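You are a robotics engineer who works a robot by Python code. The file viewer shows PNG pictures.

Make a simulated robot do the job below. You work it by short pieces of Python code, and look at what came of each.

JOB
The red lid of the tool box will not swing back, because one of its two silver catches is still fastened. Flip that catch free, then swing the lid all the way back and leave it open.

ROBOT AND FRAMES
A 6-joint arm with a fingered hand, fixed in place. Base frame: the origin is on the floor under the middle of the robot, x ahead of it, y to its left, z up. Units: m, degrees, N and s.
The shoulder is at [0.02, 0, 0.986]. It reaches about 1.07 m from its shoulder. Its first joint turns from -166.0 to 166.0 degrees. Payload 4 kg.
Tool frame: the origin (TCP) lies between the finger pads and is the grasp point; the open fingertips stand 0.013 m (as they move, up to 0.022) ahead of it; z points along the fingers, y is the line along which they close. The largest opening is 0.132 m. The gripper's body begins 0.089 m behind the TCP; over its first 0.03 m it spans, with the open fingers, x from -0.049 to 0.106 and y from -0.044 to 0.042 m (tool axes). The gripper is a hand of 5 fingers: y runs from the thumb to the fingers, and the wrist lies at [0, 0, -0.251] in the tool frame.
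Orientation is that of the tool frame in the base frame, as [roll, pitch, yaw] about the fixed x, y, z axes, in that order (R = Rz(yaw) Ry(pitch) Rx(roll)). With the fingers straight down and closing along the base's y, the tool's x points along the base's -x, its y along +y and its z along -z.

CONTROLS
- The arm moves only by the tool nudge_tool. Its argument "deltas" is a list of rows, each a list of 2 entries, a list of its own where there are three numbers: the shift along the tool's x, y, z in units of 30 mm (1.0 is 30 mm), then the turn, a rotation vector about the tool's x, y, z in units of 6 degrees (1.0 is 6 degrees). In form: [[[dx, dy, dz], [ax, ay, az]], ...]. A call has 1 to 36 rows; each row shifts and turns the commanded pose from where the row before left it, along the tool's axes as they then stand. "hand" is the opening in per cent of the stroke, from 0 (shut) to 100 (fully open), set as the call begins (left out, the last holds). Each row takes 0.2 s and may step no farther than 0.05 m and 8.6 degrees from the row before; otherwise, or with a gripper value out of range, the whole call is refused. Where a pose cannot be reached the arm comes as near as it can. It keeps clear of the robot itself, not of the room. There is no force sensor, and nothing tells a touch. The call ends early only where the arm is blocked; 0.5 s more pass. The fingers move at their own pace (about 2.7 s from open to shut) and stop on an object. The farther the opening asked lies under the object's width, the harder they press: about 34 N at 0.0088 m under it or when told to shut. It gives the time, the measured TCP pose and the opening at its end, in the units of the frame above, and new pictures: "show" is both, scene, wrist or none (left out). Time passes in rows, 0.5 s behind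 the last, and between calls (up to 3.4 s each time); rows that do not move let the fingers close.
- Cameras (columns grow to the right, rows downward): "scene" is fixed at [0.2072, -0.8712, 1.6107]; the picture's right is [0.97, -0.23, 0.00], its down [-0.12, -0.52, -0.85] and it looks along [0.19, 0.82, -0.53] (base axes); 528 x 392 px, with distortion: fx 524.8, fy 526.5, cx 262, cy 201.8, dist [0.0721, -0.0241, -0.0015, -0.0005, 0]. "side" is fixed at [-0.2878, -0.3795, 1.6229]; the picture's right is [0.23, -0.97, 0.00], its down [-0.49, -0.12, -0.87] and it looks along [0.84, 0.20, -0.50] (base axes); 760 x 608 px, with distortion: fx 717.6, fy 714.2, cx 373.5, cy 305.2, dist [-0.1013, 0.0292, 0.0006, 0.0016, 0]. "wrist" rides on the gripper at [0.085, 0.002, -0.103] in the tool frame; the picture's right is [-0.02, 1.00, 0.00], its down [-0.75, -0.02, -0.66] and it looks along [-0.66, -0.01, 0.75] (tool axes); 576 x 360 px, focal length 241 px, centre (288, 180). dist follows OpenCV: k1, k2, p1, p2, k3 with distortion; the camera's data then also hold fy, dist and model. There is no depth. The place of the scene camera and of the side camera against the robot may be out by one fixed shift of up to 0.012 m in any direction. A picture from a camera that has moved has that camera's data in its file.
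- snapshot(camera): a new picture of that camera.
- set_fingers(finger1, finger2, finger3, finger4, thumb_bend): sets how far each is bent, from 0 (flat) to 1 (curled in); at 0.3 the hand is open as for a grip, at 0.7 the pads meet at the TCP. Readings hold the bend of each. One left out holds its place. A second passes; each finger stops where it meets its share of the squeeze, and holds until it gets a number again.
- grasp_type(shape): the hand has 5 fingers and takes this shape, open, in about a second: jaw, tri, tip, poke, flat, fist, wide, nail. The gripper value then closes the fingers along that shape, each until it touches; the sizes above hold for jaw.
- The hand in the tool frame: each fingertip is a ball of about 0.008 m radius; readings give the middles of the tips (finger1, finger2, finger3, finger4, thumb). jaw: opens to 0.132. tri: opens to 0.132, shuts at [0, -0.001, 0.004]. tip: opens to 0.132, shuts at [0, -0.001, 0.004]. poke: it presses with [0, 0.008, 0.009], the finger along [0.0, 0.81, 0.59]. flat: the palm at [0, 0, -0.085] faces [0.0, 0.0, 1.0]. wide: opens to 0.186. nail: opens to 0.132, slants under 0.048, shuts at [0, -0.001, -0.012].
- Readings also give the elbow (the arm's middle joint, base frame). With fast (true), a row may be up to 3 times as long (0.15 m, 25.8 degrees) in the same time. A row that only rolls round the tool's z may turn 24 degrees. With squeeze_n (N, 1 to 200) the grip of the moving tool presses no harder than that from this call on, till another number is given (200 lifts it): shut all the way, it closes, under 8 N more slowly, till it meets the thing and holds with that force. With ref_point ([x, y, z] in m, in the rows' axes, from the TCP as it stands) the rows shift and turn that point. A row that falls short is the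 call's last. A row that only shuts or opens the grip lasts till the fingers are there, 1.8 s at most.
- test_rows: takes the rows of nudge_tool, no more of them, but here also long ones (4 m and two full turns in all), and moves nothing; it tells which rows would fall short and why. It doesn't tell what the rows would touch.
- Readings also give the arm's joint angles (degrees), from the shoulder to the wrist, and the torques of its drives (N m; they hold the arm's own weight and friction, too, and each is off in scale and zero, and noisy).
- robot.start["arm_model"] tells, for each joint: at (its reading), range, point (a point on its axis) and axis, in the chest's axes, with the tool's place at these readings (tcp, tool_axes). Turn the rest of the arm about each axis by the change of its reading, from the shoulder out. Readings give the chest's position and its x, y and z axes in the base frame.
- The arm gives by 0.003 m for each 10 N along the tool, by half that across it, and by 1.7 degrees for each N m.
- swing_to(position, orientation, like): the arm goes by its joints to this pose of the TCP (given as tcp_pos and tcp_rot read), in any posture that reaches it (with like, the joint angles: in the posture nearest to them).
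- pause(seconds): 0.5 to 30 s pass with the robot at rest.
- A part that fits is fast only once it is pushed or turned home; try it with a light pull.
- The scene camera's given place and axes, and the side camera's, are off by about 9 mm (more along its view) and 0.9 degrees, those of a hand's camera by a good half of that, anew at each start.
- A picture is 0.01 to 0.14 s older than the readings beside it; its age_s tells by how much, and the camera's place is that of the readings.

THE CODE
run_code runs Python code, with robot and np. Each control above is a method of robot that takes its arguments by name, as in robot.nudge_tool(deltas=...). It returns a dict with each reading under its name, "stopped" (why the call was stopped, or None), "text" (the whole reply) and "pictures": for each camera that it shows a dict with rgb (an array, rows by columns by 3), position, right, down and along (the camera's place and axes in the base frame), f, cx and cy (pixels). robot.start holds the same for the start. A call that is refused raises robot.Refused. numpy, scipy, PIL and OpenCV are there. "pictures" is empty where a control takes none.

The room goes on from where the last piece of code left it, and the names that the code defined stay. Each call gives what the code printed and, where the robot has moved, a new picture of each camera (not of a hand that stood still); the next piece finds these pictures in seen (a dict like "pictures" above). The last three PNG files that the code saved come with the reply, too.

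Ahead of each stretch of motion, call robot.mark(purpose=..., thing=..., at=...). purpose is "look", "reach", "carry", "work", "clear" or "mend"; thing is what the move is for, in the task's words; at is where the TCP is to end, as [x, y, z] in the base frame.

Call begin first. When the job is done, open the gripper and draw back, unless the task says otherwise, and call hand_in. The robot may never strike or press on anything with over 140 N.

Request:
begin()

```text
The code runs in /workdir/runs/start0.
clock: 0.0
tcp_pos: [0.2076, -0.3167, 1.3291]
tcp_rot: [180.0, 0.0, 180.0]
width: 0.1319
shape: jaw
bend: [0.3, 0.3, 0.3, 0.3, 0.3]
fingertips: [[0.0353, 0.0738, 0.0051], [0.0123, 0.0741, 0.0054], [-0.0118, 0.074, 0.0048], [-0.0355, 0.0733, 0.0049], [0.0002, -0.0762, 0.0025]]
joint angles: [59.3, -0.4, 0.0, 73.8, -0.1, 106.6, -149.2]
joint torques: [-0.06, -8.88, -0.16, -12.5, 0.03, 0.01, -0.02]
elbow: [0.0391, -0.032, 1.4412]
chest position: [0.0003, 0.0009, 0.9857]
chest axes: [[1.0, 0.0, 0.0], [0.0, 1.0, 0.0], [0.0, 0.0, 1.0]]
at 0 s; pictures: scene, wrist, side
```

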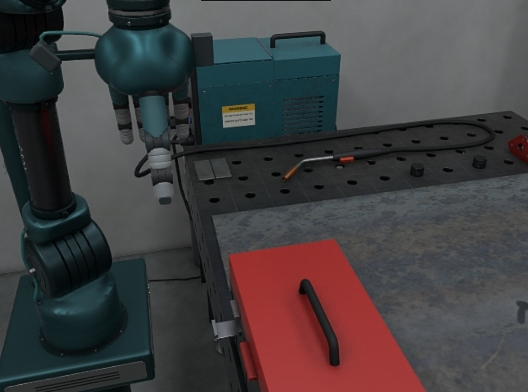

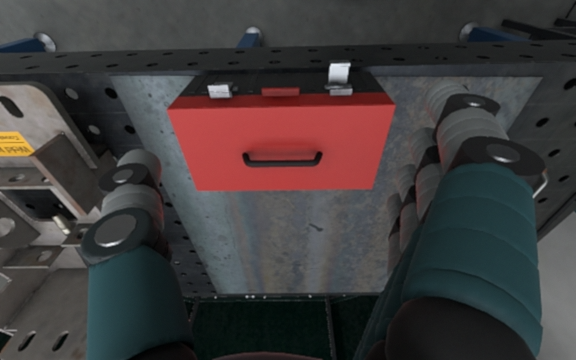

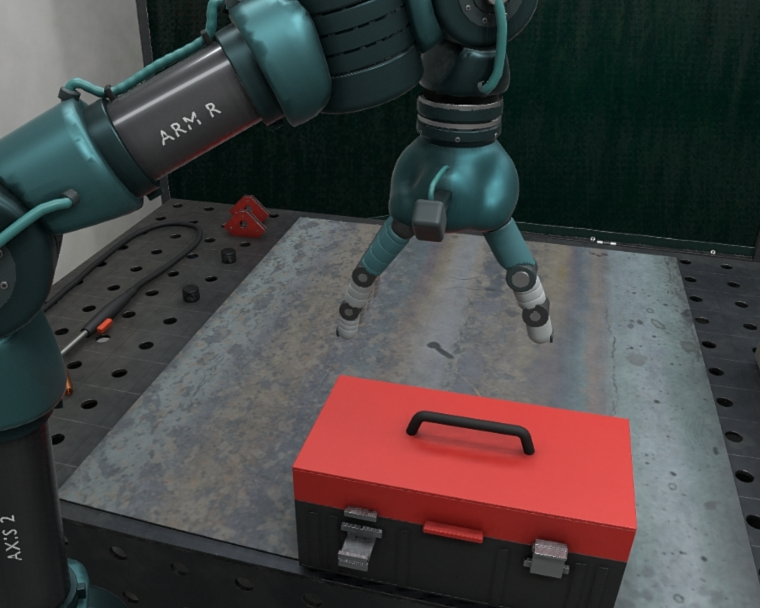

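```python
import numpy as np, cv2
from PIL import Image
print(robot.start.keys())
for k,v in robot.start.items():
    if k!='pictures': print(k, v)
for k,p in robot.start['pictures'].items():
    print(k,{a:b for a,b in p.items() if a!='rgb'})
P=robot.start['pictures']
def crop(p,box,s,name):
    im=Image.fromarray(np.asarray(p['rgb']).astype(np.uint8)).crop(box)
    im=im.resize((im.width*s,im.height*s),Image.LANCZOS); im.save(name)
crop(P['side'],(280,360,660,608),4,'a.png')
crop(P['wrist'],(150,40,420,210),5,'b.png')
crop(P['scene'],(190,220,440,392),5,'c.png')
```

```text
dict_keys(['stopped', 'text', 'clock', 'tcp_pos', 'tcp_rot', 'width', 'shape', 'bend', 'fingertips', 'joint angles', 'joint torques', 'elbow', 'chest position', 'chest axes', 'pictures', 'arm_model'])
stopped None
text clock: 0.0
tcp_pos: [0.2076, -0.3167, 1.3291]
tcp_rot: [180.0, 0.0, 180.0]
width: 0.1319
shape: jaw
bend: [0.3, 0.3, 0.3, 0.3, 0.3]
fingertips: [[0.0353, 0.0738, 0.0051], [0.0123, 0.0741, 0.0054], [-0.0118, 0.074, 0.0048], [-0.0355, 0.0733, 0.0049], [0.0002, -0.0762, 0.0025]]
joint angles: [59.3, -0.4, 0.0, 73.8, -0.1, 106.6, -149.2]
joint torques: [-0.06, -8.88, -0.16, -12.5, 0.03, 0.01, -0.02]
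elbow: [0.0391, -0.032, 1.4412]
chest position: [0.0003, 0.0009, 0.9857]
chest axes: [[1.0, 0.0, 0.0], [0.0, 1.0, 0.0], [0.0, 0.0, 1.0]]
clock 0.0
tcp_pos [0.2076, -0.3167, 1.3291]
tcp_rot [180.0, 0.0, 180.0]
width 0.1319
shape jaw
bend [0.3, 0.3, 0.3, 0.3, 0.3]
fingertips [[0.0353, 0.0738, 0.0051], [0.0123, 0.0741, 0.0054], [-0.0118, 0.074, 0.0048], [-0.0355, 0.0733, 0.0049], [0.0002, -0.0762, 0.0025]]
joint angles [59.3, -0.4, 0.0, 73.8, -0.1, 106.6, -149.2]
joint torques [-0.06, -8.88, -0.16, -12.5, 0.03, 0.01, -0.02]
elbow [0.0391, -0.032, 1.4412]
chest position [0.0003, 0.0009, 0.9857]
chest axes [[1.0, 0.0, 0.0], [0.0, 1.0, 0.0], [0.0, 0.0, 1.0]]
arm_model {'at': [59.3, -0.39, 0.0, 73.77, -0.11, 106.62, -149.18], 'range': [[-164.0, 164.0], [-84.0, 118.0], [0.0, 0.0], [2.0, 147.0], [-84.0, 84.0], [-115.0, 115.0], [-172.0, 172.0]], 'point': [[0.02, 0.0, -0.1761], [0.02, 0.0, 0.0], [0.0195, 0.0008, 0.1364], [0.039, -0.032, 0.455], [0.1668, -0.2472, 0.5718], [0.208, -0.3164, 0.5959], [0.208, -0.3164, 0.5259]], 'axis': [[0.0, 0.0, -1.0], [0.8599, 0.5105, 0.0], [0.0, 0.0, 0.0], [0.8599, 0.5105, 0.0], [0.1461, -0.246, -0.9582], [0.8589, 0.5121, -0.0006], [-0.0005, -0.0003, -1.0]], 'slides': [False, False, False, False, False, False, False], 'tcp': [0.2079, -0.3165, 0.3445], 'tool_axes': [[-1.0, 0.0002, 0.0005], [0.0002, 1.0, -0.0003], [-0.0005, -0.0003, -1.0]]}
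scene {'position': array([ 0.2072, -0.8712,  1.6107]), 'right': array([ 0.9739, -0.2268,  0.    ]), 'down': array([-0.1211, -0.5198, -0.8457]), 'along': array([ 0.1918,  0.8236, -0.5337]), 'f': 524.8, 'cx': 262.0, 'cy': 201.8, 'fy': 526.5, 'dist': array([ 0.0721, -0.0241, -0.0015, -0.0005,  0.    ]), 'model': 'radial', 'age_s': 0.076}
wrist {'position': array([ 0.1229, -0.3145,  1.4334]), 'right': array([1.980e-02, 9.998e-01, 1.000e-04]), 'down': array([ 0.7528, -0.015 ,  0.658 ]), 'along': array([ 0.6578, -0.0129, -0.753 ]), 'f': 240.8, 'cx': 288.0, 'cy': 180.0, 'age_s': 0.04}
side {'position': array([-0.2878, -0.3795,  1.6229]), 'right': array([ 0.2341, -0.9722,  0.    ]), 'down': array([-0.4857, -0.1169, -0.8663]), 'along': array([ 0.8422,  0.2028, -0.4995]), 'f': 717.6, 'cx': 373.5, 'cy': 305.2, 'fy': 714.2, 'dist': array([-0.1013,  0.0292,  0.0006,  0.0016,  0.    ]), 'model': 'radial', 'age_s': 0.083}
at 0 s; pictures: a.png, b.png, c.png
```

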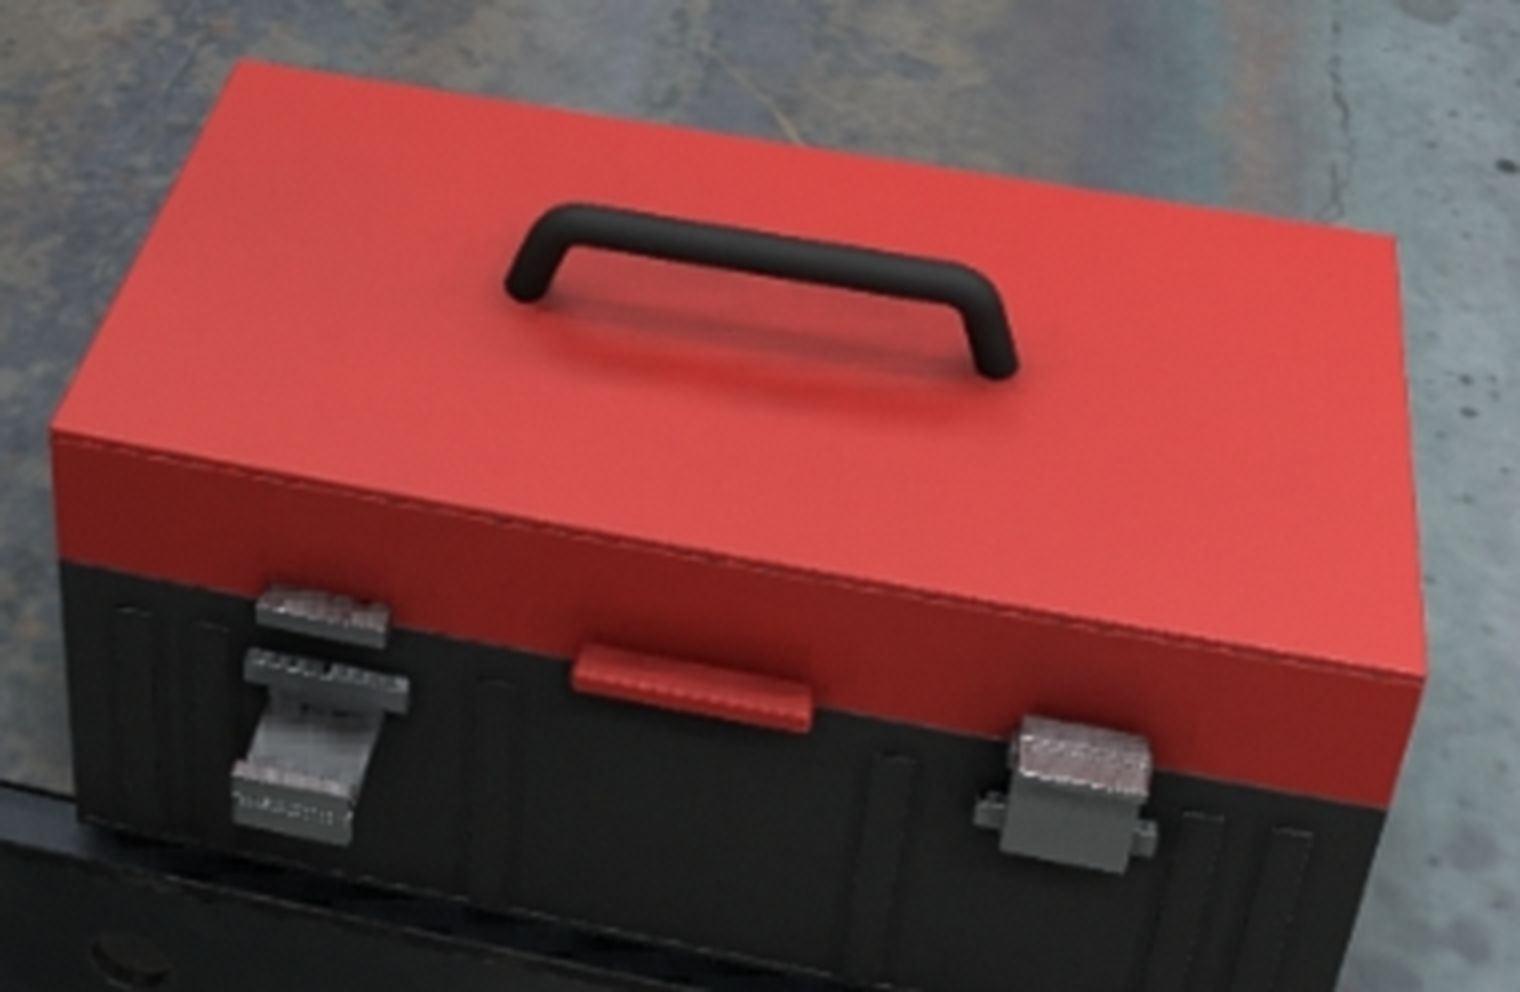

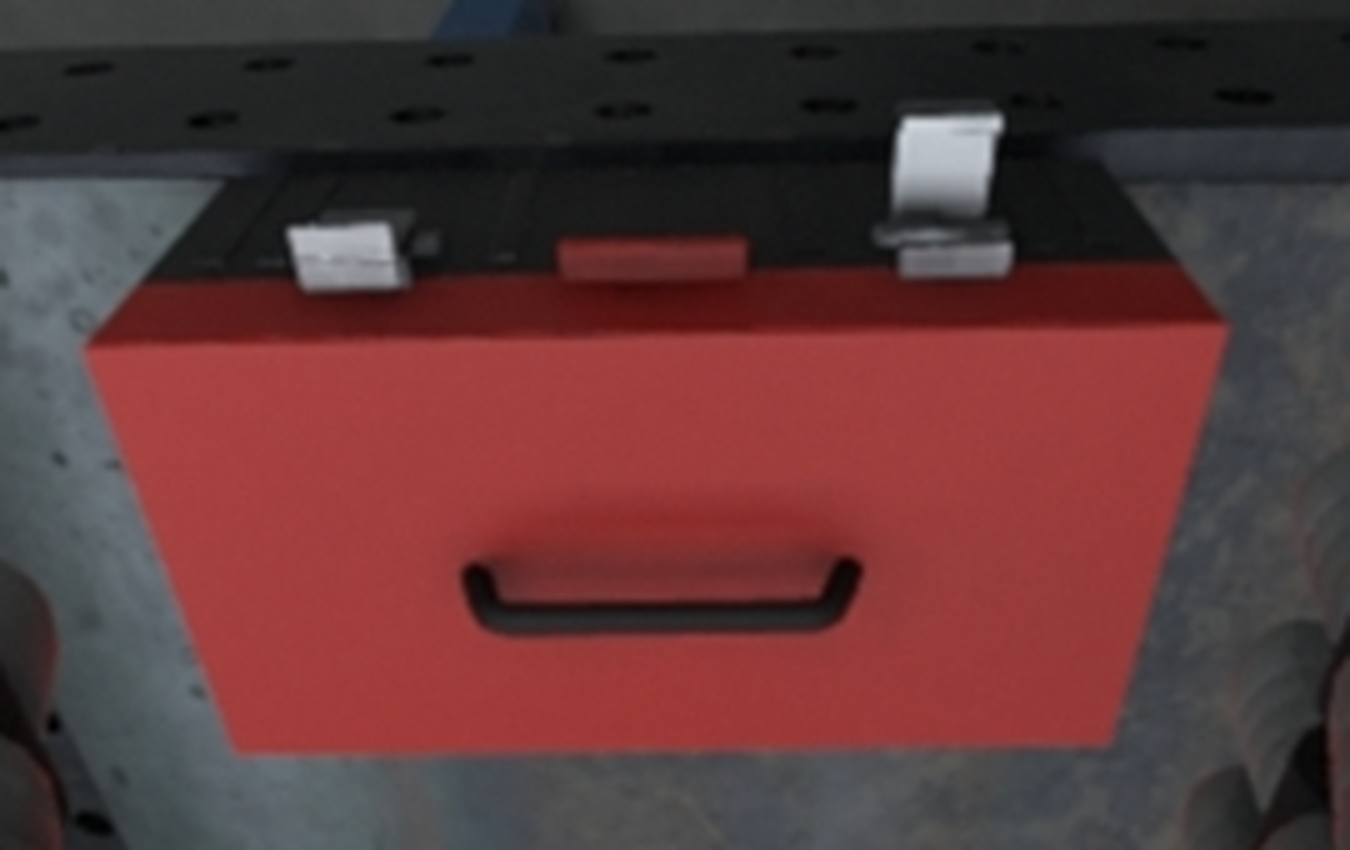

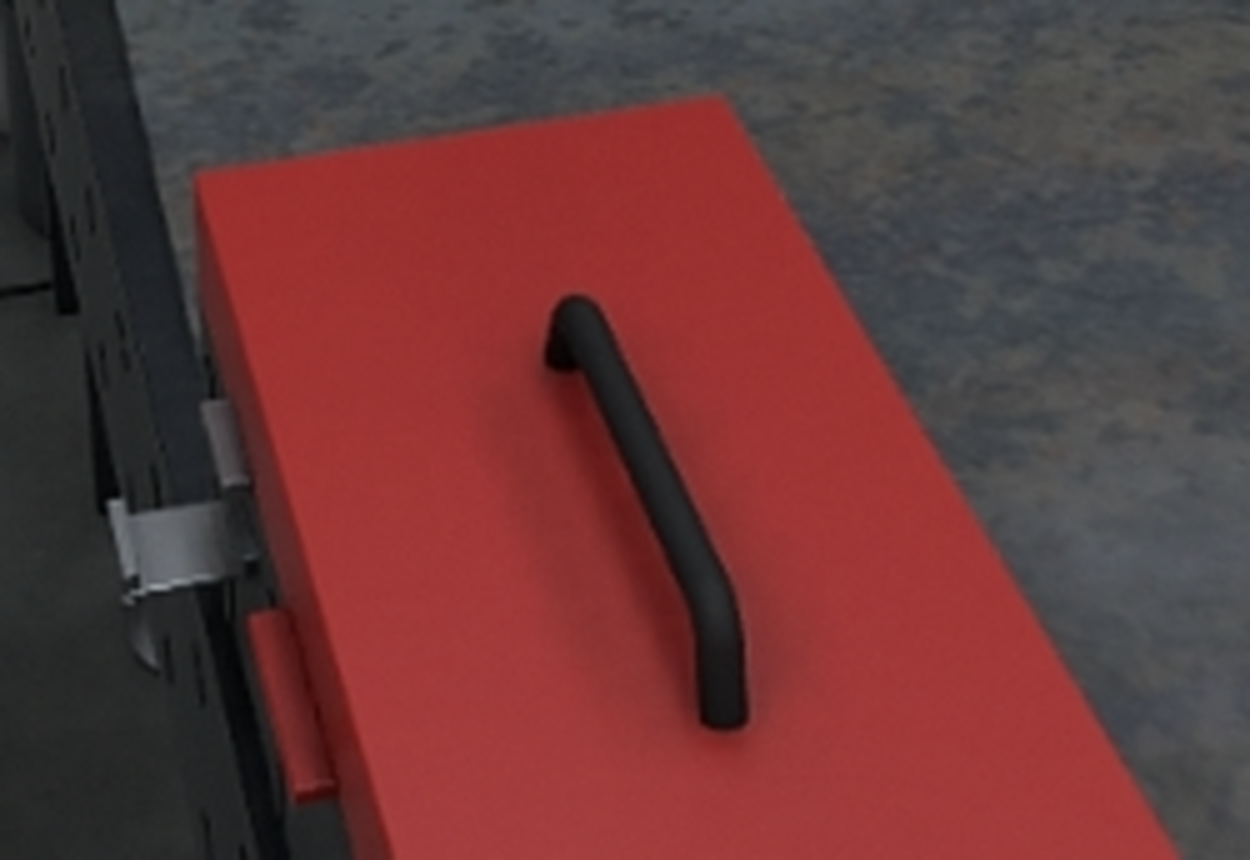

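```python
def ray(p,uv):
    K=np.array([[p['f'],0,p['cx']],[0,p.get('fy',p['f']),p['cy']],[0,0,1.]])
    d=np.asarray(p.get('dist',np.zeros(5)),float)
    n=cv2.undistortPoints(np.array([[uv]],float),K,d)[0,0]
    v=n[0]*np.array(p['right'])+n[1]*np.array(p['down'])+np.array(p['along'])
    return np.array(p['position'],float),v/np.linalg.norm(v)
def proj(p,X):
    K=np.array([[p['f'],0,p['cx']],[0,p.get('fy',p['f']),p['cy']],[0,0,1.]])
    d=np.asarray(p.get('dist',np.zeros(5)),float)
    R=np.array([p['right'],p['down'],p['along']])
    Xc=(np.atleast_2d(X)-p['position'])@R.T
    return cv2.projectPoints(Xc,np.zeros(3),np.zeros(3),K,d)[0][:,0]
def tri(obs):
    A=np.zeros((3,3));b=np.zeros(3)
    for p,uv in obs:
        o,v=ray(p,uv);M=np.eye(3)-np.outer(v,v);A+=M;b+=M@o
    X=np.linalg.solve(A,b)
    return X,[np.round(proj(p,X)[0]-uv,1) for p,uv in obs]
S=lambda x,y:(280+x/4-.5,360+y/4-.5)
W=lambda x,y:(150+x/5-.5,40+y/5-.5)
C=lambda x,y:(190+x/5-.5,220+y/5-.5)
pts={
'FL':dict(side=S(51,430),wrist=W(1228,322),scene=C(195,175)),
'BL':dict(side=S(240,60),wrist=W(1112,747),scene=C(724,94)),
'FR':dict(side=S(1427,674),wrist=W(85,348)),
'BR':dict(side=S(1396,236),wrist=W(237,753)),
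'hL':dict(side=S(525,288),wrist=W(848,570),scene=C(565,358)),
'hR':dict(side=S(996,365),wrist=W(477,577),scene=C(724,718)),
'tabL':dict(side=S(574,672),wrist=W(748,238),scene=C(249,615)),
'tabR':dict(side=S(812,712),wrist=W(558,240),scene=C(297,793)),
'seamL':dict(side=S(60,560),wrist=W(1178,262)),
'seamR':dict(side=S(1388,808),wrist=W(143,284)),
'botL':dict(side=S(78,820),wrist=W(1100,160)),
'catchOutL':dict(side=S(1012,772),wrist=W(392,222)),
'catchOutR':dict(side=S(1146,795),wrist=W(287,226)),
'catchInL':dict(side=S(1024,716),wrist=W(408,288)),
'catchInR':dict(side=S(1150,737),wrist=W(305,292)),
'keepL':dict(side=S(257,605),wrist=W(1013,243),scene=C(201,402)),
'keepR':dict(side=S(386,625),wrist=W(898,247),scene=C(224,487)),
}
for k,o in pts.items():
    X,e=tri([(P[c],uv) for c,uv in o.items()]); print(k,X.round(4),e)
crop(P['side'],(510,525,590,590),14,'a.png')
crop(P['side'],(325,495,405,580),12,'b.png')
crop(P['scene'],(200,290,270,385),12,'c.png')
```

```text
FL [ 0.3124 -0.1314  1.027 ] [array([-2.7,  0.9]), array([-2.1,  4.4]), array([-3. ,  1.3])]
BL [ 0.515  -0.1308  1.0266] [array([-3.7, -1.3]), array([-1.9,  1.7]), array([-1.7,  2.1])]
FR [ 0.3027 -0.5307  1.0328] [array([ 0.6, -0.4]), array([ 0.4, -0.3])]
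BR [ 0.5069 -0.5351  1.0247] [array([ 0.1, -0.1]), array([ 0. , -0.1])]
hL [ 0.4142 -0.2568  1.0265] [array([-2. , -0.5]), array([-0.4,  2.6]), array([-2.4,  2.7])]
hR [ 0.4138 -0.4078  1.0261] [array([-0.4, -1.5]), array([0.9, 2.2]), array([-3.1,  3.8])]
tabL [ 0.2977 -0.2967  0.9804] [array([-1. ,  1.2]), array([0.1, 4.8]), array([-4.2,  2.2])]
tabR [ 0.2976 -0.3672  0.9813] [array([-0.2,  1.3]), array([0.9, 5.2]), array([-5. ,  2.6])]
seamL [ 0.2954 -0.1405  0.9937] [array([-0.8, -0.4]), array([-0.5, -0.1])]
seamR [ 0.3026 -0.5299  0.9778] [array([-0.,  0.]), array([-0., -0.])]
botL [ 0.2958 -0.1388  0.8753] [array([-0.7, -0.3]), array([-0.4, -0. ])]
catchOutL [ 0.2732 -0.4237  0.9999] [array([ 0.2, -0.1]), array([ 0.1, -0.1])]
catchOutR [ 0.2736 -0.4606  0.9999] [array([ 0.8, -0.3]), array([ 0.4, -0.3])]
catchInL [ 0.3008 -0.4254  0.9922] [array([-0.9,  0.3]), array([-0.5,  0.2])]
catchInR [ 0.3    -0.4619  0.9941] [array([ 0.6, -0.3]), array([ 0.3, -0.2])]
keepL [ 0.3007 -0.1986  0.9813] [array([-1.9,  1.2]), array([-1.1,  4.5]), array([-3.4,  1.5])]
keepR [ 0.3012 -0.24    0.9813] [array([-0.5,  1.9]), array([-0. ,  4.5]), array([-3.4,  1.4])]
at 0 s; pictures: a.png, b.png, c.png
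```

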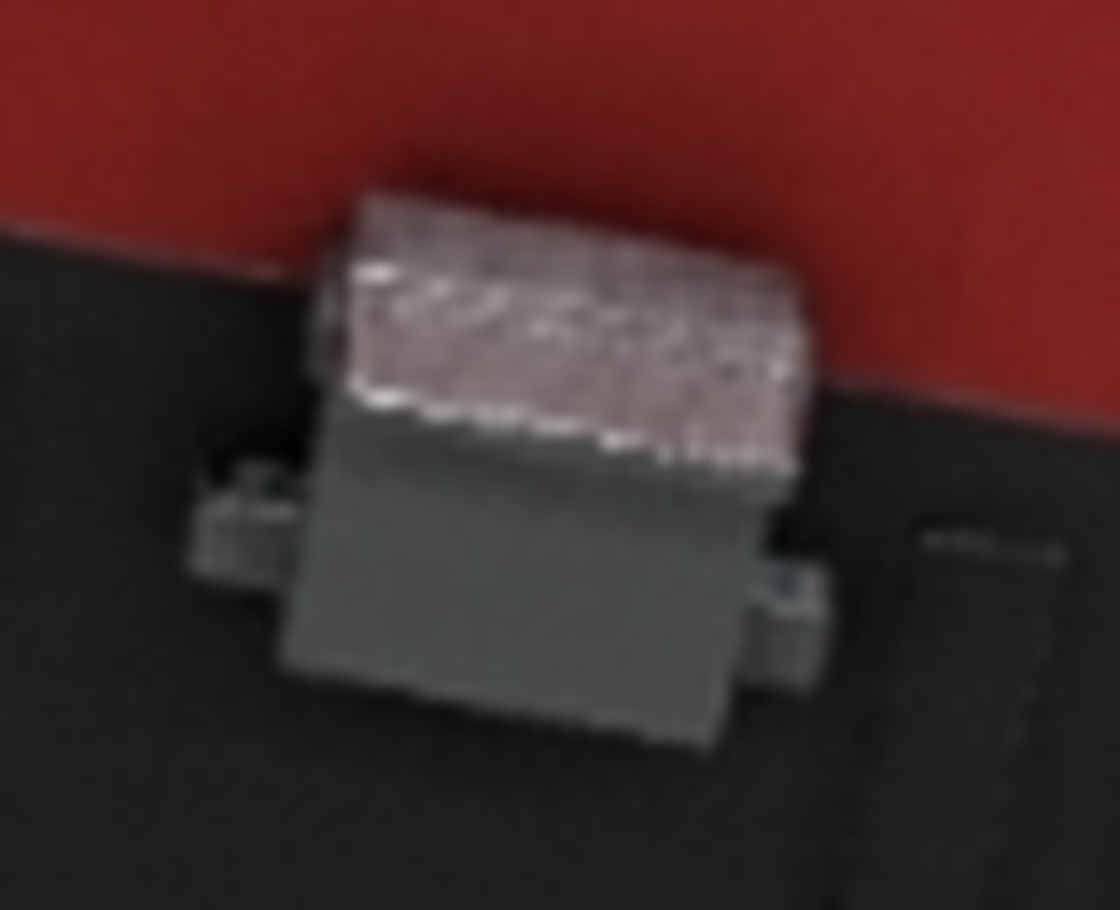

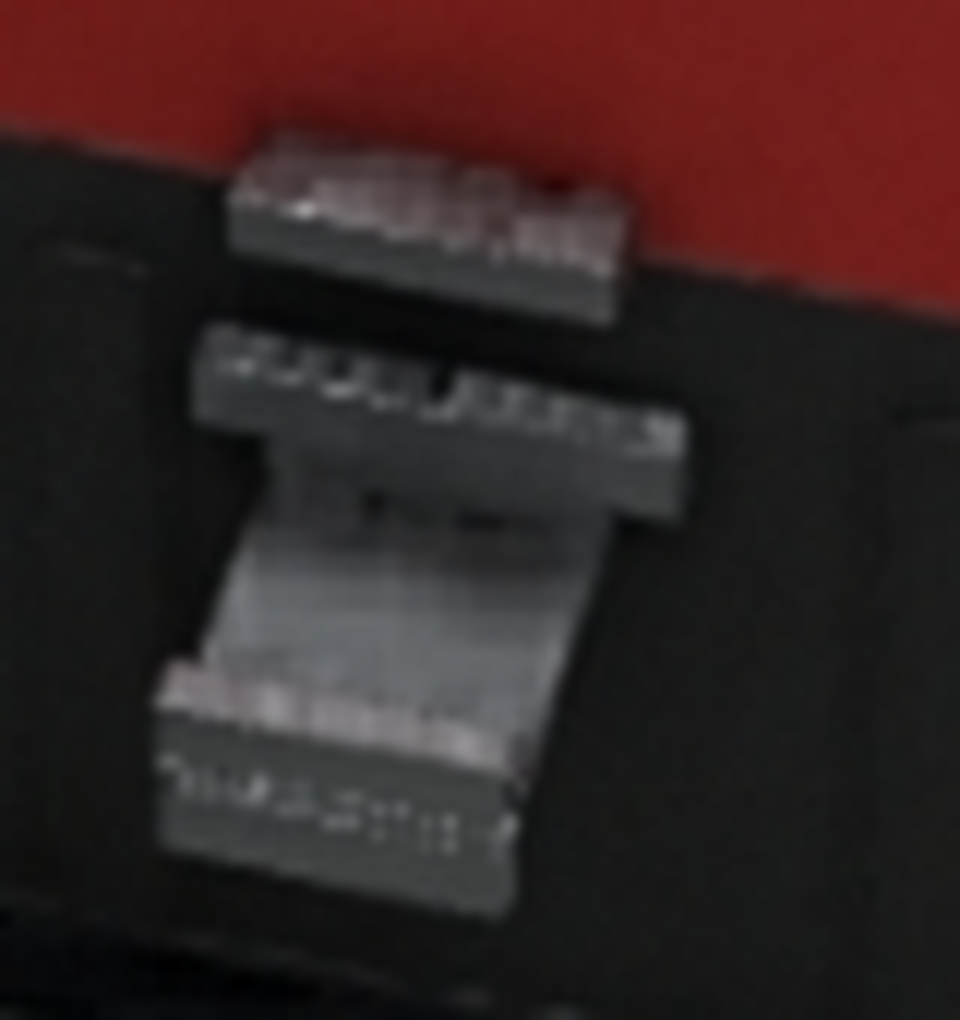

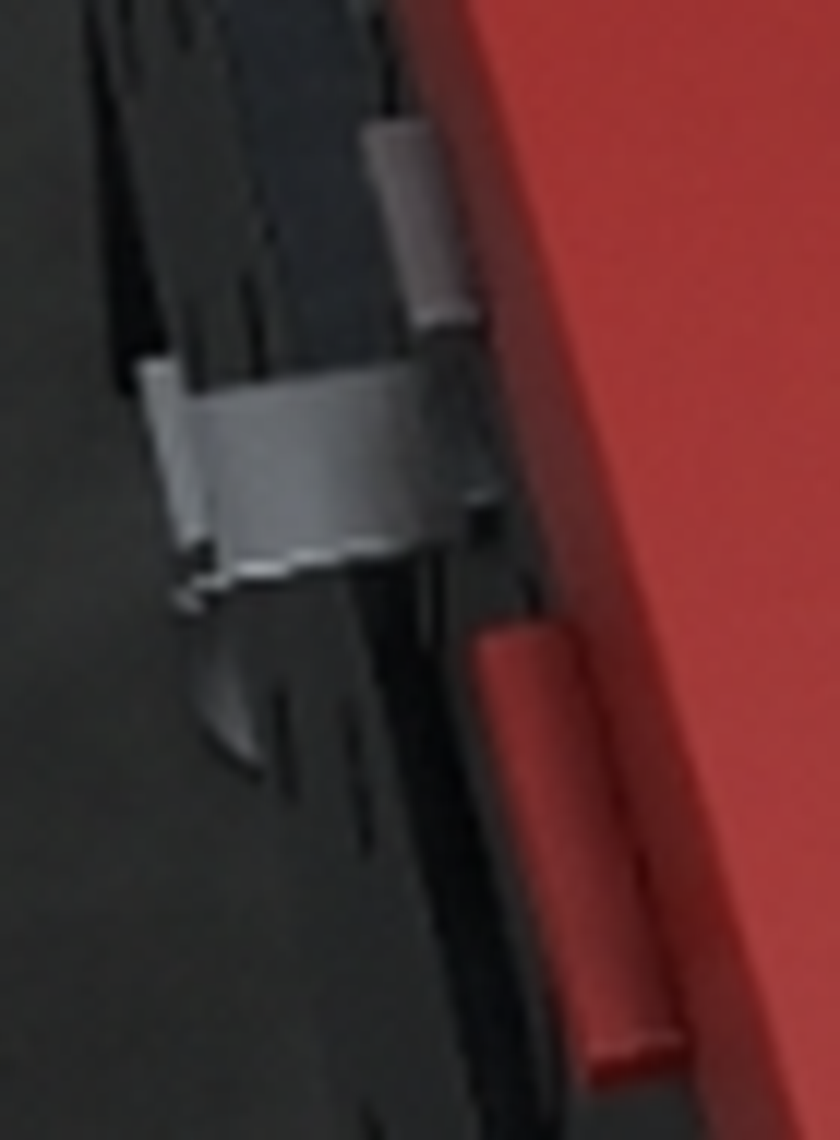

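```python
from scipy.spatial.transform import Rotation as Rot
from scipy.optimize import least_squares
am=robot.start['arm_model']
CH=np.array([0,0,0.986])
def fk(q,full=False):
    R=np.eye(3);t=np.zeros(3);J=[]
    for i in range(7):
        a=np.array(am['axis'][i]);p=np.array(am['point'][i])
        J.append(R@p+t+CH)
        if np.linalg.norm(a)<.5: continue
        Ri=Rot.from_rotvec(a/np.linalg.norm(a)*np.radians(q[i]-am['at'][i])).as_matrix()
        t=t+R@(p-Ri@p);R=R@Ri
    pos=R@np.array(am['tcp'])+t+CH; Rt=R@np.array(am['tool_axes']).T
    return (pos,Rt,np.array(J)) if full else (pos,Rt)
idx=[0,1,3,4,5,6]
lo=np.array(am['range'])[idx,0];hi=np.array(am['range'])[idx,1]
def ik(pos,R,q0):
    def f(x):
        q=np.zeros(7);q[idx]=x;p,Rt=fk(q)
        return np.r_[(p-pos),0.2*Rot.from_matrix(Rt@R.T).as_rotvec()]
    r=least_squares(f,np.clip(np.array(q0)[idx],lo+.01,hi-.01),bounds=(lo,hi))
    q=np.zeros(7);q[idx]=r.x;return q,np.linalg.norm(r.fun)
q0=np.array(am['at'])
def Ry(a): return Rot.from_euler('y',a,degrees=True).as_matrix()
def Rz(a): return Rot.from_euler('z',a,degrees=True).as_matrix()
def Rx(a): return Rot.from_euler('x',a,degrees=True).as_matrix()
R0=np.diag([-1.,1,-1])
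H=np.array([0.515,-0.333,0.977])
np.set_printoptions(suppress=True,linewidth=160)
print('handle')
for yaw in (90,-90):
  for th,tilt in [(0,-45),(0,-30),(0,0),(30,0),(60,20),(90,45),(90,60),(110,60),(110,75),(110,90)]:
    p=H+Ry(th)@np.array([-0.101,0,0.085]);q,e=ik(p,Ry(tilt)@Rz(yaw)@R0,q0+np.array([0,0,0,0,0,0,90]))
    print(yaw,th,tilt,p.round(3),q.round(0),round(e,4))
print('tab')
for th,tilt in [(0,-90),(0,-70),(0,-60),(0,-45),(0,-30),(30,-45),(60,-30),(90,0),(110,20)]:
    p=H+Ry(th)@np.array([-0.215,0,0.004]);q,e=ik(p,Ry(tilt)@Rz(90)@R0,q0+np.array([0,0,0,0,0,0,90]))
    print(th,tilt,p.round(3),q.round(0),round(e,4))
print('catch')
for yaw in (0,90,-90):
  for tilt in (0,-20,-30,-45,-60,-75):
    q,e=ik(np.array([0.285,-0.445,0.985]),Ry(tilt)@Rz(yaw)@R0,q0+np.array([0,0,0,0,0,0,60]))
    print(yaw,tilt,q.round(0),round(e,4))
crop(P['side'],(320,250,580,360),5,'a.png')
crop(P['scene'],(100,80,220,220),8,'b.png')
crop(P['wrist'],(195,50,365,110),8,'c.png')
```

```text
handle
90 0 -45 [ 0.414 -0.333  1.062] [ 45.  37.   0.  58.  84. 115.  41.] 0.1522
90 0 -30 [ 0.414 -0.333  1.062] [ 41.  36.   0.  60.  84. 109.  49.] 0.1185
90 0 0 [ 0.414 -0.333  1.062] [ 40.  17.   0.  95.   0.  68. 140.] 0.0
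90 30 0 [ 0.47  -0.333  1.101] [28. 35.  0. 59. 84. 90. 68.] 0.0159
90 60 20 [ 0.538 -0.333  1.107] [ 32.  44.   0.  42. -25. 113. 172.] 0.005
90 90 45 [ 0.6   -0.333  1.078] [16. 45.  0. 56. 84. 72. 76.] 0.1395
90 90 60 [ 0.6   -0.333  1.078] [14. 44.  0. 61. 84. 65. 74.] 0.1803
90 110 60 [ 0.629 -0.333  1.043] [13. 49.  0. 56. 84. 66. 75.] 0.1808
90 110 75 [ 0.629 -0.333  1.043] [11. 49.  0. 62. 84. 58. 71.] 0.2206
90 110 90 [ 0.629 -0.333  1.043] [ 9. 49.  0. 68. 84. 48. 65.] 0.2581
-90 0 -45 [ 0.414 -0.333  1.062] [ 65.   9.   0. 122. -43.  20. -39.] 0.0
-90 0 -30 [ 0.414 -0.333  1.062] [ 57.   9.   0. 113. -31.  36. -33.] 0.0
-90 0 0 [ 0.414 -0.333  1.062] [ 40.  17.   0.  95.   0.  68. -40.] 0.0
-90 30 0 [ 0.47  -0.333  1.101] [ 36.  21.   0.  82.  -0.  77. -36.] 0.0
-90 60 20 [ 0.538 -0.333  1.107] [ 32.  44.   0.  43. -29. 112.  -4.] 0.0
-90 90 45 [ 0.6   -0.333  1.078] [ 29.  51.   0.  39. -31. 115.   1.] 0.0823
-90 90 60 [ 0.6   -0.333  1.078] [ 29.  50.   0.  44. -32. 115.   4.] 0.1275
-90 110 60 [ 0.629 -0.333  1.043] [ 28.  55.   0.  39. -31. 115.   4.] 0.1289
-90 110 75 [ 0.629 -0.333  1.043] [ 27.  54.   0.  44. -31. 115.   6.] 0.1741
-90 110 90 [ 0.629 -0.333  1.043] [ 27.  54.   0.  48. -31. 115.   8.] 0.2194
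tab
0 -90 [ 0.3   -0.333  0.981] [  40.    8.    0.  147.    4.  -41. -172.] 0.2092
0 -70 [ 0.3   -0.333  0.981] [  35.    3.    0.  147.    9.  -24. -172.] 0.1862
0 -60 [ 0.3   -0.333  0.981] [ 59.  38.   0.  75.  84. 115.  13.] 0.2208
0 -45 [ 0.3   -0.333  0.981] [ 57.  38.   0.  75.  84. 115.  20.] 0.1878
0 -30 [ 0.3   -0.333  0.981] [ 55.  38.   0.  75.  84. 114.  27.] 0.162
30 -45 [ 0.331 -0.333  1.088] [ 53.  28.   0.  70.  84. 115.  32.] 0.1495
60 -30 [ 0.411 -0.333  1.165] [ 41.  27.   0.  58.  84. 108.  53.] 0.0789
90 0 [ 0.519 -0.333  1.192] [ 34.  28.   0.  57.   0.  95. 146.] 0.0
110 20 [ 0.592 -0.333  1.178] [ 30.  45.   0.  29. -18. 115. 167.] 0.0393
catch
0 0 [  59.   20.    0.  103.    0.   57. -149.] 0.0
0 -20 [  73.   18.    0.  110.  -26.   42. -143.] 0.0
0 -30 [  79.   19.    0.  114.  -37.   35. -144.] 0.0
0 -45 [  87.   23.    0.  118.  -51.   25. -149.] 0.0
0 -60 [  94.   29.    0.  122.  -64.   17. -156.] 0.0
0 -75 [  98.   38.    0.  125.  -78.   12. -165.] 0.0
90 0 [  68.   42.    0.   66.  -84.   90. -164.] 0.0721
90 -20 [  75.   41.    0.   69.  -84.   75. -172.] 0.0937
90 -30 [  78.   40.    0.   70.  -84.   69. -172.] 0.1079
90 -45 [  81.   40.    0.   73.  -84.   60. -172.] 0.1328
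90 -60 [  84.   40.    0.   76.  -84.   51. -172.] 0.1605
90 -75 [  87.   40.    0.   80.  -84.   43. -172.] 0.1896
-90 0 [ 59.  20.   0. 103.   0.  57. -59.] 0.0
-90 -20 [ 73.  18.   0. 110. -26.  42. -53.] 0.0
-90 -30 [ 79.  19.   0. 114. -37.  35. -54.] 0.0
-90 -45 [ 87.  23.   0. 118. -51.  25. -59.] 0.0
-90 -60 [ 94.  29.   0. 122. -64.  17. -66.] 0.0
-90 -75 [ 98.  38.   0. 125. -78.  12. -75.] 0.0
at 0 s; pictures: a.png, b.png, c.png
```

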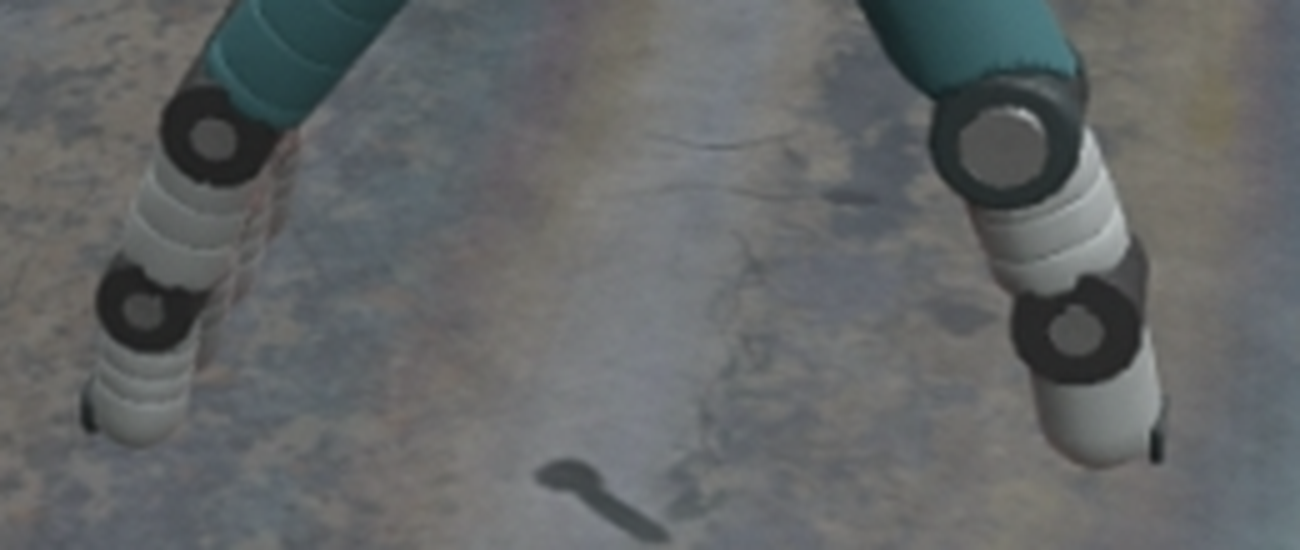

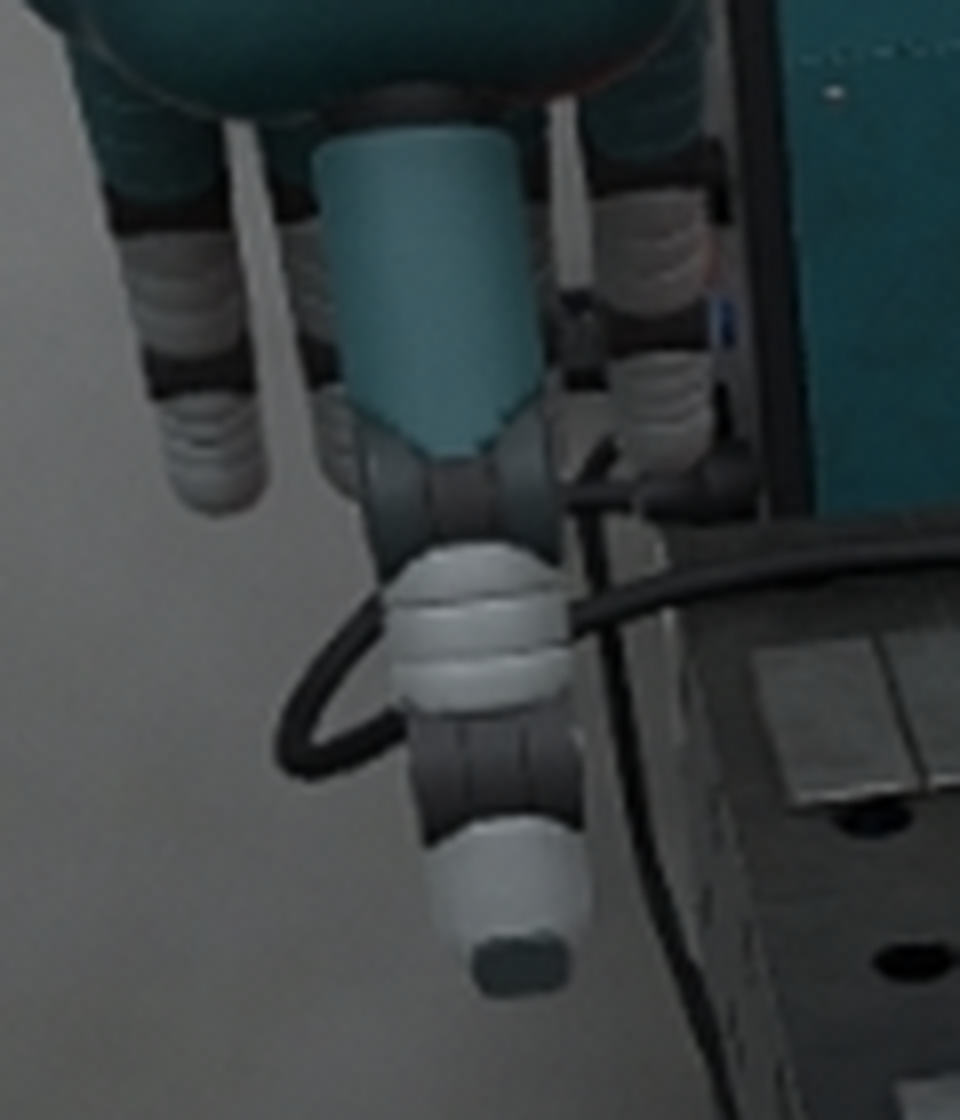

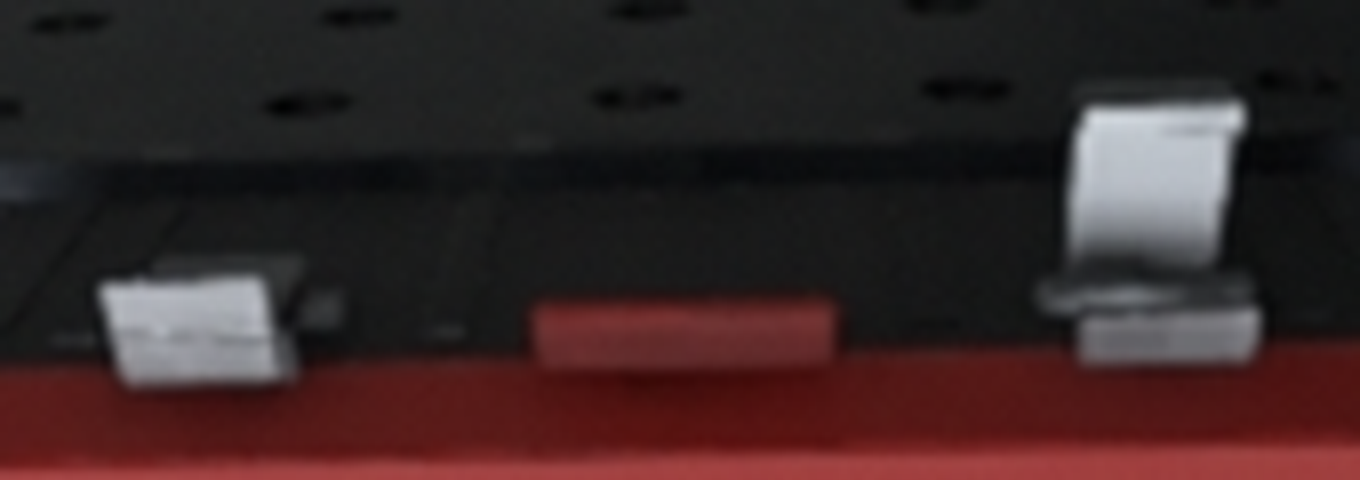

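```python
from scipy.ndimage import map_coordinates
def edgefit(p,a,b,ch=None,w=3.0,trim=.08):
    im=np.asarray(p['rgb']).astype(float)
    g=im[...,0]-0.5*(im[...,1]+im[...,2]) if ch is None else im@np.array(ch)
    a=np.array(a);b=np.array(b);d=(b-a)/np.linalg.norm(b-a);n=np.array([-d[1],d[0]])
    out=[]
    for t in np.linspace(trim,1-trim,14):
        c=a+t*(b-a);s=np.arange(-w,w+.01,.1)
        v=np.mean([map_coordinates(g,[c[1]+s*n[1]+k*d[1],c[0]+s*n[0]+k*d[0]],order=1,mode='nearest') for k in (-1.5,-.5,.5,1.5)],0)
        gr=np.abs(np.gradient(v));gr=np.maximum(gr-0.4*gr.max(),0)
        out.append(c+n*(gr@s/gr.sum()))
    return np.array(out)
# box frame: origin at top front centre; x to back
edges=[] # (cam, edge name, pts)
def E(cam,name,a,b,**k): edges.append((cam,name,edgefit(P[cam],a,b,**k)))
E('side','topL',S(51,430),S(240,60));E('side','topB',S(240,60),S(1396,236));E('side','topR',S(1396,236),S(1427,674));E('side','topF',S(51,430),S(1427,674),ch=[1,0,0])
E('side','seamF',S(60,560),S(240,592));E('side','seamF',S(1170,770),S(1388,808));E('side','seamF',S(830,710),S(1000,740))
E('side','vL',S(51,430),S(60,560));E('side','vR',S(1427,674),S(1388,808))
E('wrist','topL',W(1228,322),W(1112,747));E('wrist','topB',W(1112,747),W(237,753));E('wrist','topR',W(237,753),W(85,348));E('wrist','topF',W(85,348),W(1228,322),ch=[1,0,0])
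E('wrist','seamF',W(143,284),W(280,281));E('wrist','seamF',W(1030,265),W(1178,262));E('wrist','seamF',W(760,271),W(890,268))
E('wrist','vL',W(1228,322),W(1178,262),trim=.25);E('wrist','vR',W(85,348),W(143,284),trim=.25)
E('scene','topL',C(195,175),C(724,94));E('scene','topB',C(724,94),C(1183,855));E('scene','topF',C(240,320),C(392,855),ch=[1,0,0],w=2)
cams={'side':dict(P['side']),'scene':dict(P['scene']),'wrist':dict(P['wrist'])}
def adj(p,d):
    q=dict(p);R=Rot.from_rotvec(d[3:6]).as_matrix()
    q['position']=np.array(p['position'])+d[:3]
    for k in('right','down','along'):q[k]=R@np.array(p[k])
    return q
def toolR(r): return Rot.from_euler('xyz',r['tcp_rot'],degrees=True).as_matrix()
def tips(r): return np.array(r['tcp_pos'])+np.array(r['fingertips'])@toolR(r).T
T0=tips(robot.start)
known=[('side',T0[0],(320+140/5-.5,250+400/5-.5)),('side',T0[4],(320+1100/5-.5,250+410/5-.5)),
       ('scene',T0[0],(100+220/8-.5,80+468/8-.5)),('scene',T0[4],(100+515/8-.5,80+912/8-.5))]
for c,X,uv in known: print(c,proj(P[c],X)[0],uv)
def boxedge(b,name):
    x,y,z,yaw,D,Wd,Hl=b
    e={'topL':([0,Wd/2,0],[1,0,0]),'topR':([0,-Wd/2,0],[1,0,0]),'topF':([0,0,0],[0,1,0]),'topB':([D,0,0],[0,1,0]),'seamF':([0,0,-Hl],[0,1,0]),'vL':([0,Wd/2,0],[0,0,1]),'vR':([0,-Wd/2,0],[0,0,1])}[name]
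    R=Rz(yaw);return np.array([x,y,z])+R@e[0],R@np.array(e[1],float)
cn=['side','scene','wrist']
def res(v):
    cs={c:adj(P[c],v[7+6*i:13+6*i]) for i,c in enumerate(cn)}
    r=[]
    for c,name,pp in edges:
        a,d=boxedge(v[:7],name);n=np.cross(a-cs[c]['position'],d);n/=np.linalg.norm(n)
        for uv in pp[::3]: r.append(n@ray(cs[c],uv)[1]*cs[c]['f']/0.4)
    for c,X,uv in known: r+=list((proj(cs[c],X)[0]-uv)/1.0)
    for i,c in enumerate(cn):
        sp,sr=(0.008,0.6) if c!='wrist' else (0.003,0.35)
        r+=list(v[7+6*i:10+6*i]/sp)+list(v[10+6*i:13+6*i]/np.radians(sr))
    return np.array(r)
sol=least_squares(res,np.r_[0.31,-0.333,1.027,0,0.2,0.4,0.05,np.zeros(18)],x_scale='jac')
v=sol.x;cov=np.linalg.inv(sol.jac.T@sol.jac)
print(v[:7].round(4),np.sqrt(np.diag(cov))[:7].round(4),np.sqrt(np.mean(sol.fun**2)))
for i,c in enumerate(cn):print(c,v[7+6*i:10+6*i].round(4),np.degrees(v[10+6*i:13+6*i]).round(2))
CA={c:adj(P[c],v[7+6*i:13+6*i]) for i,c in enumerate(cn)}
for k,o in pts.items():
    X,e=tri([(CA[c],uv) for c,uv in o.items()]); print(k,X.round(4),e)
```

```text
side [341.61834301 329.85962476] (347.5, 329.5)
side [537.36608505 327.64109562] (539.5, 331.5)
scene [121.52363975 137.93856235] (127.0, 138.0)
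scene [157.51311122 193.65599616] (163.875, 193.5)
[ 0.3088 -0.3313  1.03    0.0848  0.2     0.4013  0.0547] [0.0019 0.0013 0.0026 0.2381 0.0015 0.0027 0.0005] 0.4709876934029705
side [-0.0093 -0.0025  0.0046] [-0.48 -0.3   0.83]
scene [-0.0055 -0.0006 -0.0008] [ 0.15  0.44 -0.09]
wrist [ 0.0055  0.0009 -0.0024] [-0.03 -0.1   0.04]
FL [ 0.3087 -0.131   1.0291] [array([-0.1, -0.1]), array([-0. ,  0.2]), array([-0.2,  0.2])]
BL [ 0.5096 -0.13    1.0296] [array([-0.4, -0.6]), array([-0.4, -0.5]), array([ 0.1, -0.1])]
FR [ 0.3104 -0.5318  1.0292] [array([-0.1,  0. ]), array([-0.1,  0. ])]
BR [ 0.5078 -0.5313  1.0301] [array([-0.5,  0.4]), array([-0.3,  0.3])]
hL [ 0.4091 -0.2563  1.0309] [array([ 0.2, -0. ]), array([ 0.1, -0.1]), array([ 0.1, -0. ])]
hR [ 0.4094 -0.4062  1.0309] [array([0.3, 0.2]), array([ 0.1, -0.2]), array([ 0.2, -0.4])]
tabL [ 0.2941 -0.2965  0.9845] [array([-0.1,  0.7]), array([-0. ,  0.8]), array([-0.5, -0. ])]
tabR [ 0.2942 -0.3667  0.9857] [array([0. , 1.4]), array([0. , 1.4]), array([-0.9, -0.1])]
seamL [ 0.3086 -0.1315  0.9743] [array([0.2, 0.1]), array([0.2, 0. ])]
seamR [ 0.3107 -0.5314  0.973 ] [array([-0.7,  0.4]), array([-0.4,  0.3])]
botL [ 0.3085 -0.1309  0.853 ] [array([-0.1, -0. ]), array([-0., -0.])]
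catchOutL [ 0.2813 -0.4242  0.993 ] [array([ 0.2, -0.1]), array([ 0.1, -0.1])]
catchOutR [ 0.2816 -0.4616  0.9936] [array([ 0.5, -0.2]), array([ 0.3, -0.2])]
catchInL [ 0.3087 -0.4256  0.9862] [array([-0.8,  0.2]), array([-0.4,  0.2])]
catchInR [ 0.3078 -0.4625  0.9888] [array([ 0.3, -0.2]), array([ 0.2, -0.1])]
keepL [ 0.2969 -0.1986  0.9845] [array([-0.2,  0.2]), array([-0.1,  0.3]), array([-0.2,  0.1])]
keepR [ 0.2975 -0.24    0.985 ] [array([1. , 1.1]), array([0.5, 0.4]), array([-0.1, -0.4])]
at 0 s; pictures: none, as the robot has not moved
```

```python
def onplane(p,uv,ax,val):
    o,d=ray(p,uv);return o+d*(val-o[ax])/d[ax]
C2=lambda x,y:(200+x/12-.5,290+y/12-.5)
S2=lambda x,y:(325+x/12-.5,495+y/12-.5)
S3=lambda x,y:(510+x/14-.5,525+y/14-.5)
W2=lambda x,y:(195+x/8-.5,50+y/8-.5)
print('open catch')
for k,o in {'hookOutL':dict(side=S2(155,705),scene=C2(138,360)),
 'hookOutR':dict(side=S2(520,772),scene=C2(182,548)),
 'lipBotR':dict(side=S2(508,918),scene=C2(190,615)),
 'brkR':dict(side=S2(686,455),scene=C2(468,503),wrist=W2(1037,288)),
 'keepTR':dict(side=S2(618,270),scene=C2(418,328),wrist=W2(1078,315)),
 'tabTR':dict(side=S(812,712),scene=C2(585,1055),wrist=W2(530,305)),
 'lipL':dict(side=S3(348,385),wrist=W2(262,277)),
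 'lipR':dict(side=S3(798,468),wrist=W2(100,285)),
 'midL':dict(side=S3(352,268),wrist=W2(275,330)),
 'inL':dict(side=S3(365,192),wrist=W2(282,382)),
 'inR':dict(side=S3(797,272),wrist=W2(122,386)),
 'botL':dict(side=S3(280,662),wrist=W2(305,258)),
 'botR':dict(side=S3(714,750),wrist=W2(155,262)),
 }.items():
    X,e=tri([(CA[c],uv) for c,uv in o.items()]); print(k,X.round(4),e)
print('tab front bottom', onplane(CA['side'],S(809,732),0,0.294), onplane(CA['side'],S(573,692),0,0.294), onplane(CA['side'],S(812,712),0,0.294))
print('keeper', onplane(CA['side'],S2(610,325),0,0.297),onplane(CA['side'],S2(618,270),0,0.297))
print('bracket', onplane(CA['side'],S2(686,455),0,0.298),onplane(CA['side'],S2(682,522),0,0.298))
for uv in [(200,590),(430,548),(260,570)]: print(onplane(CA['scene'],C2(*uv),1,-0.237))
crop(P['side'],(415,510,495,555),14,'a.png')
```

```text
open catch
hookOutL [ 0.2624 -0.2004  0.9482] [array([-0.1, -0.1]), array([-0. ,  0.1])]
hookOutR [ 0.2632 -0.2379  0.9485] [array([-0.,  0.]), array([0., 0.])]
lipBotR [ 0.2625 -0.2359  0.9303] [array([-0.8, -1.9]), array([-0.6,  1.3])]
brkR [ 0.302  -0.2456  0.9548] [array([0.4, 0.1]), array([-0.4,  0.3]), array([0.4, 0.3])]
keepTR [ 0.2975 -0.2397  0.984 ] [array([0.7, 0.4]), array([-0.1, -0. ]), array([0.5, 0.2])]
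tabTR [ 0.2934 -0.3668  0.9872] [array([0.2, 1. ]), array([-0.8,  0. ]), array([0.2, 1.2])]
lipL [ 0.2816 -0.4257  0.9937] [array([-0.2,  0.1]), array([-0.1,  0. ])]
lipR [ 0.2826 -0.462   0.993 ] [array([ 0.3, -0.1]), array([ 0.2, -0.1])]
midL [ 0.2934 -0.425   0.9943] [array([-0.4,  0.1]), array([-0.2,  0.1])]
inL [ 0.3075 -0.4264  0.9887] [array([ 0.1, -0. ]), array([ 0.1, -0.1])]
inR [ 0.3064 -0.4625  0.9905] [array([ 1. , -0.4]), array([ 0.6, -0.4])]
botL [ 0.2936 -0.4259  0.9462] [array([ 0.2, -0.1]), array([ 0.1, -0.1])]
botR [ 0.2936 -0.4625  0.946 ] [array([ 0.7, -0.3]), array([ 0.4, -0.2])]
tab front bottom [ 0.294      -0.36631078  0.97968356] [ 0.294     -0.2966406  0.9774641] [ 0.294      -0.36640947  0.98815334]
keeper [ 0.297      -0.23814919  0.97689374] [ 0.297      -0.23888853  0.98491247]
bracket [ 0.298      -0.24599855  0.95924408] [ 0.298      -0.24572974  0.94931053]
[ 0.2652996  -0.237       0.93875333]
[ 0.29830217 -0.237       0.93872217]
[ 0.27394403 -0.237       0.94050316]
at 0 s; pictures: a.png
```

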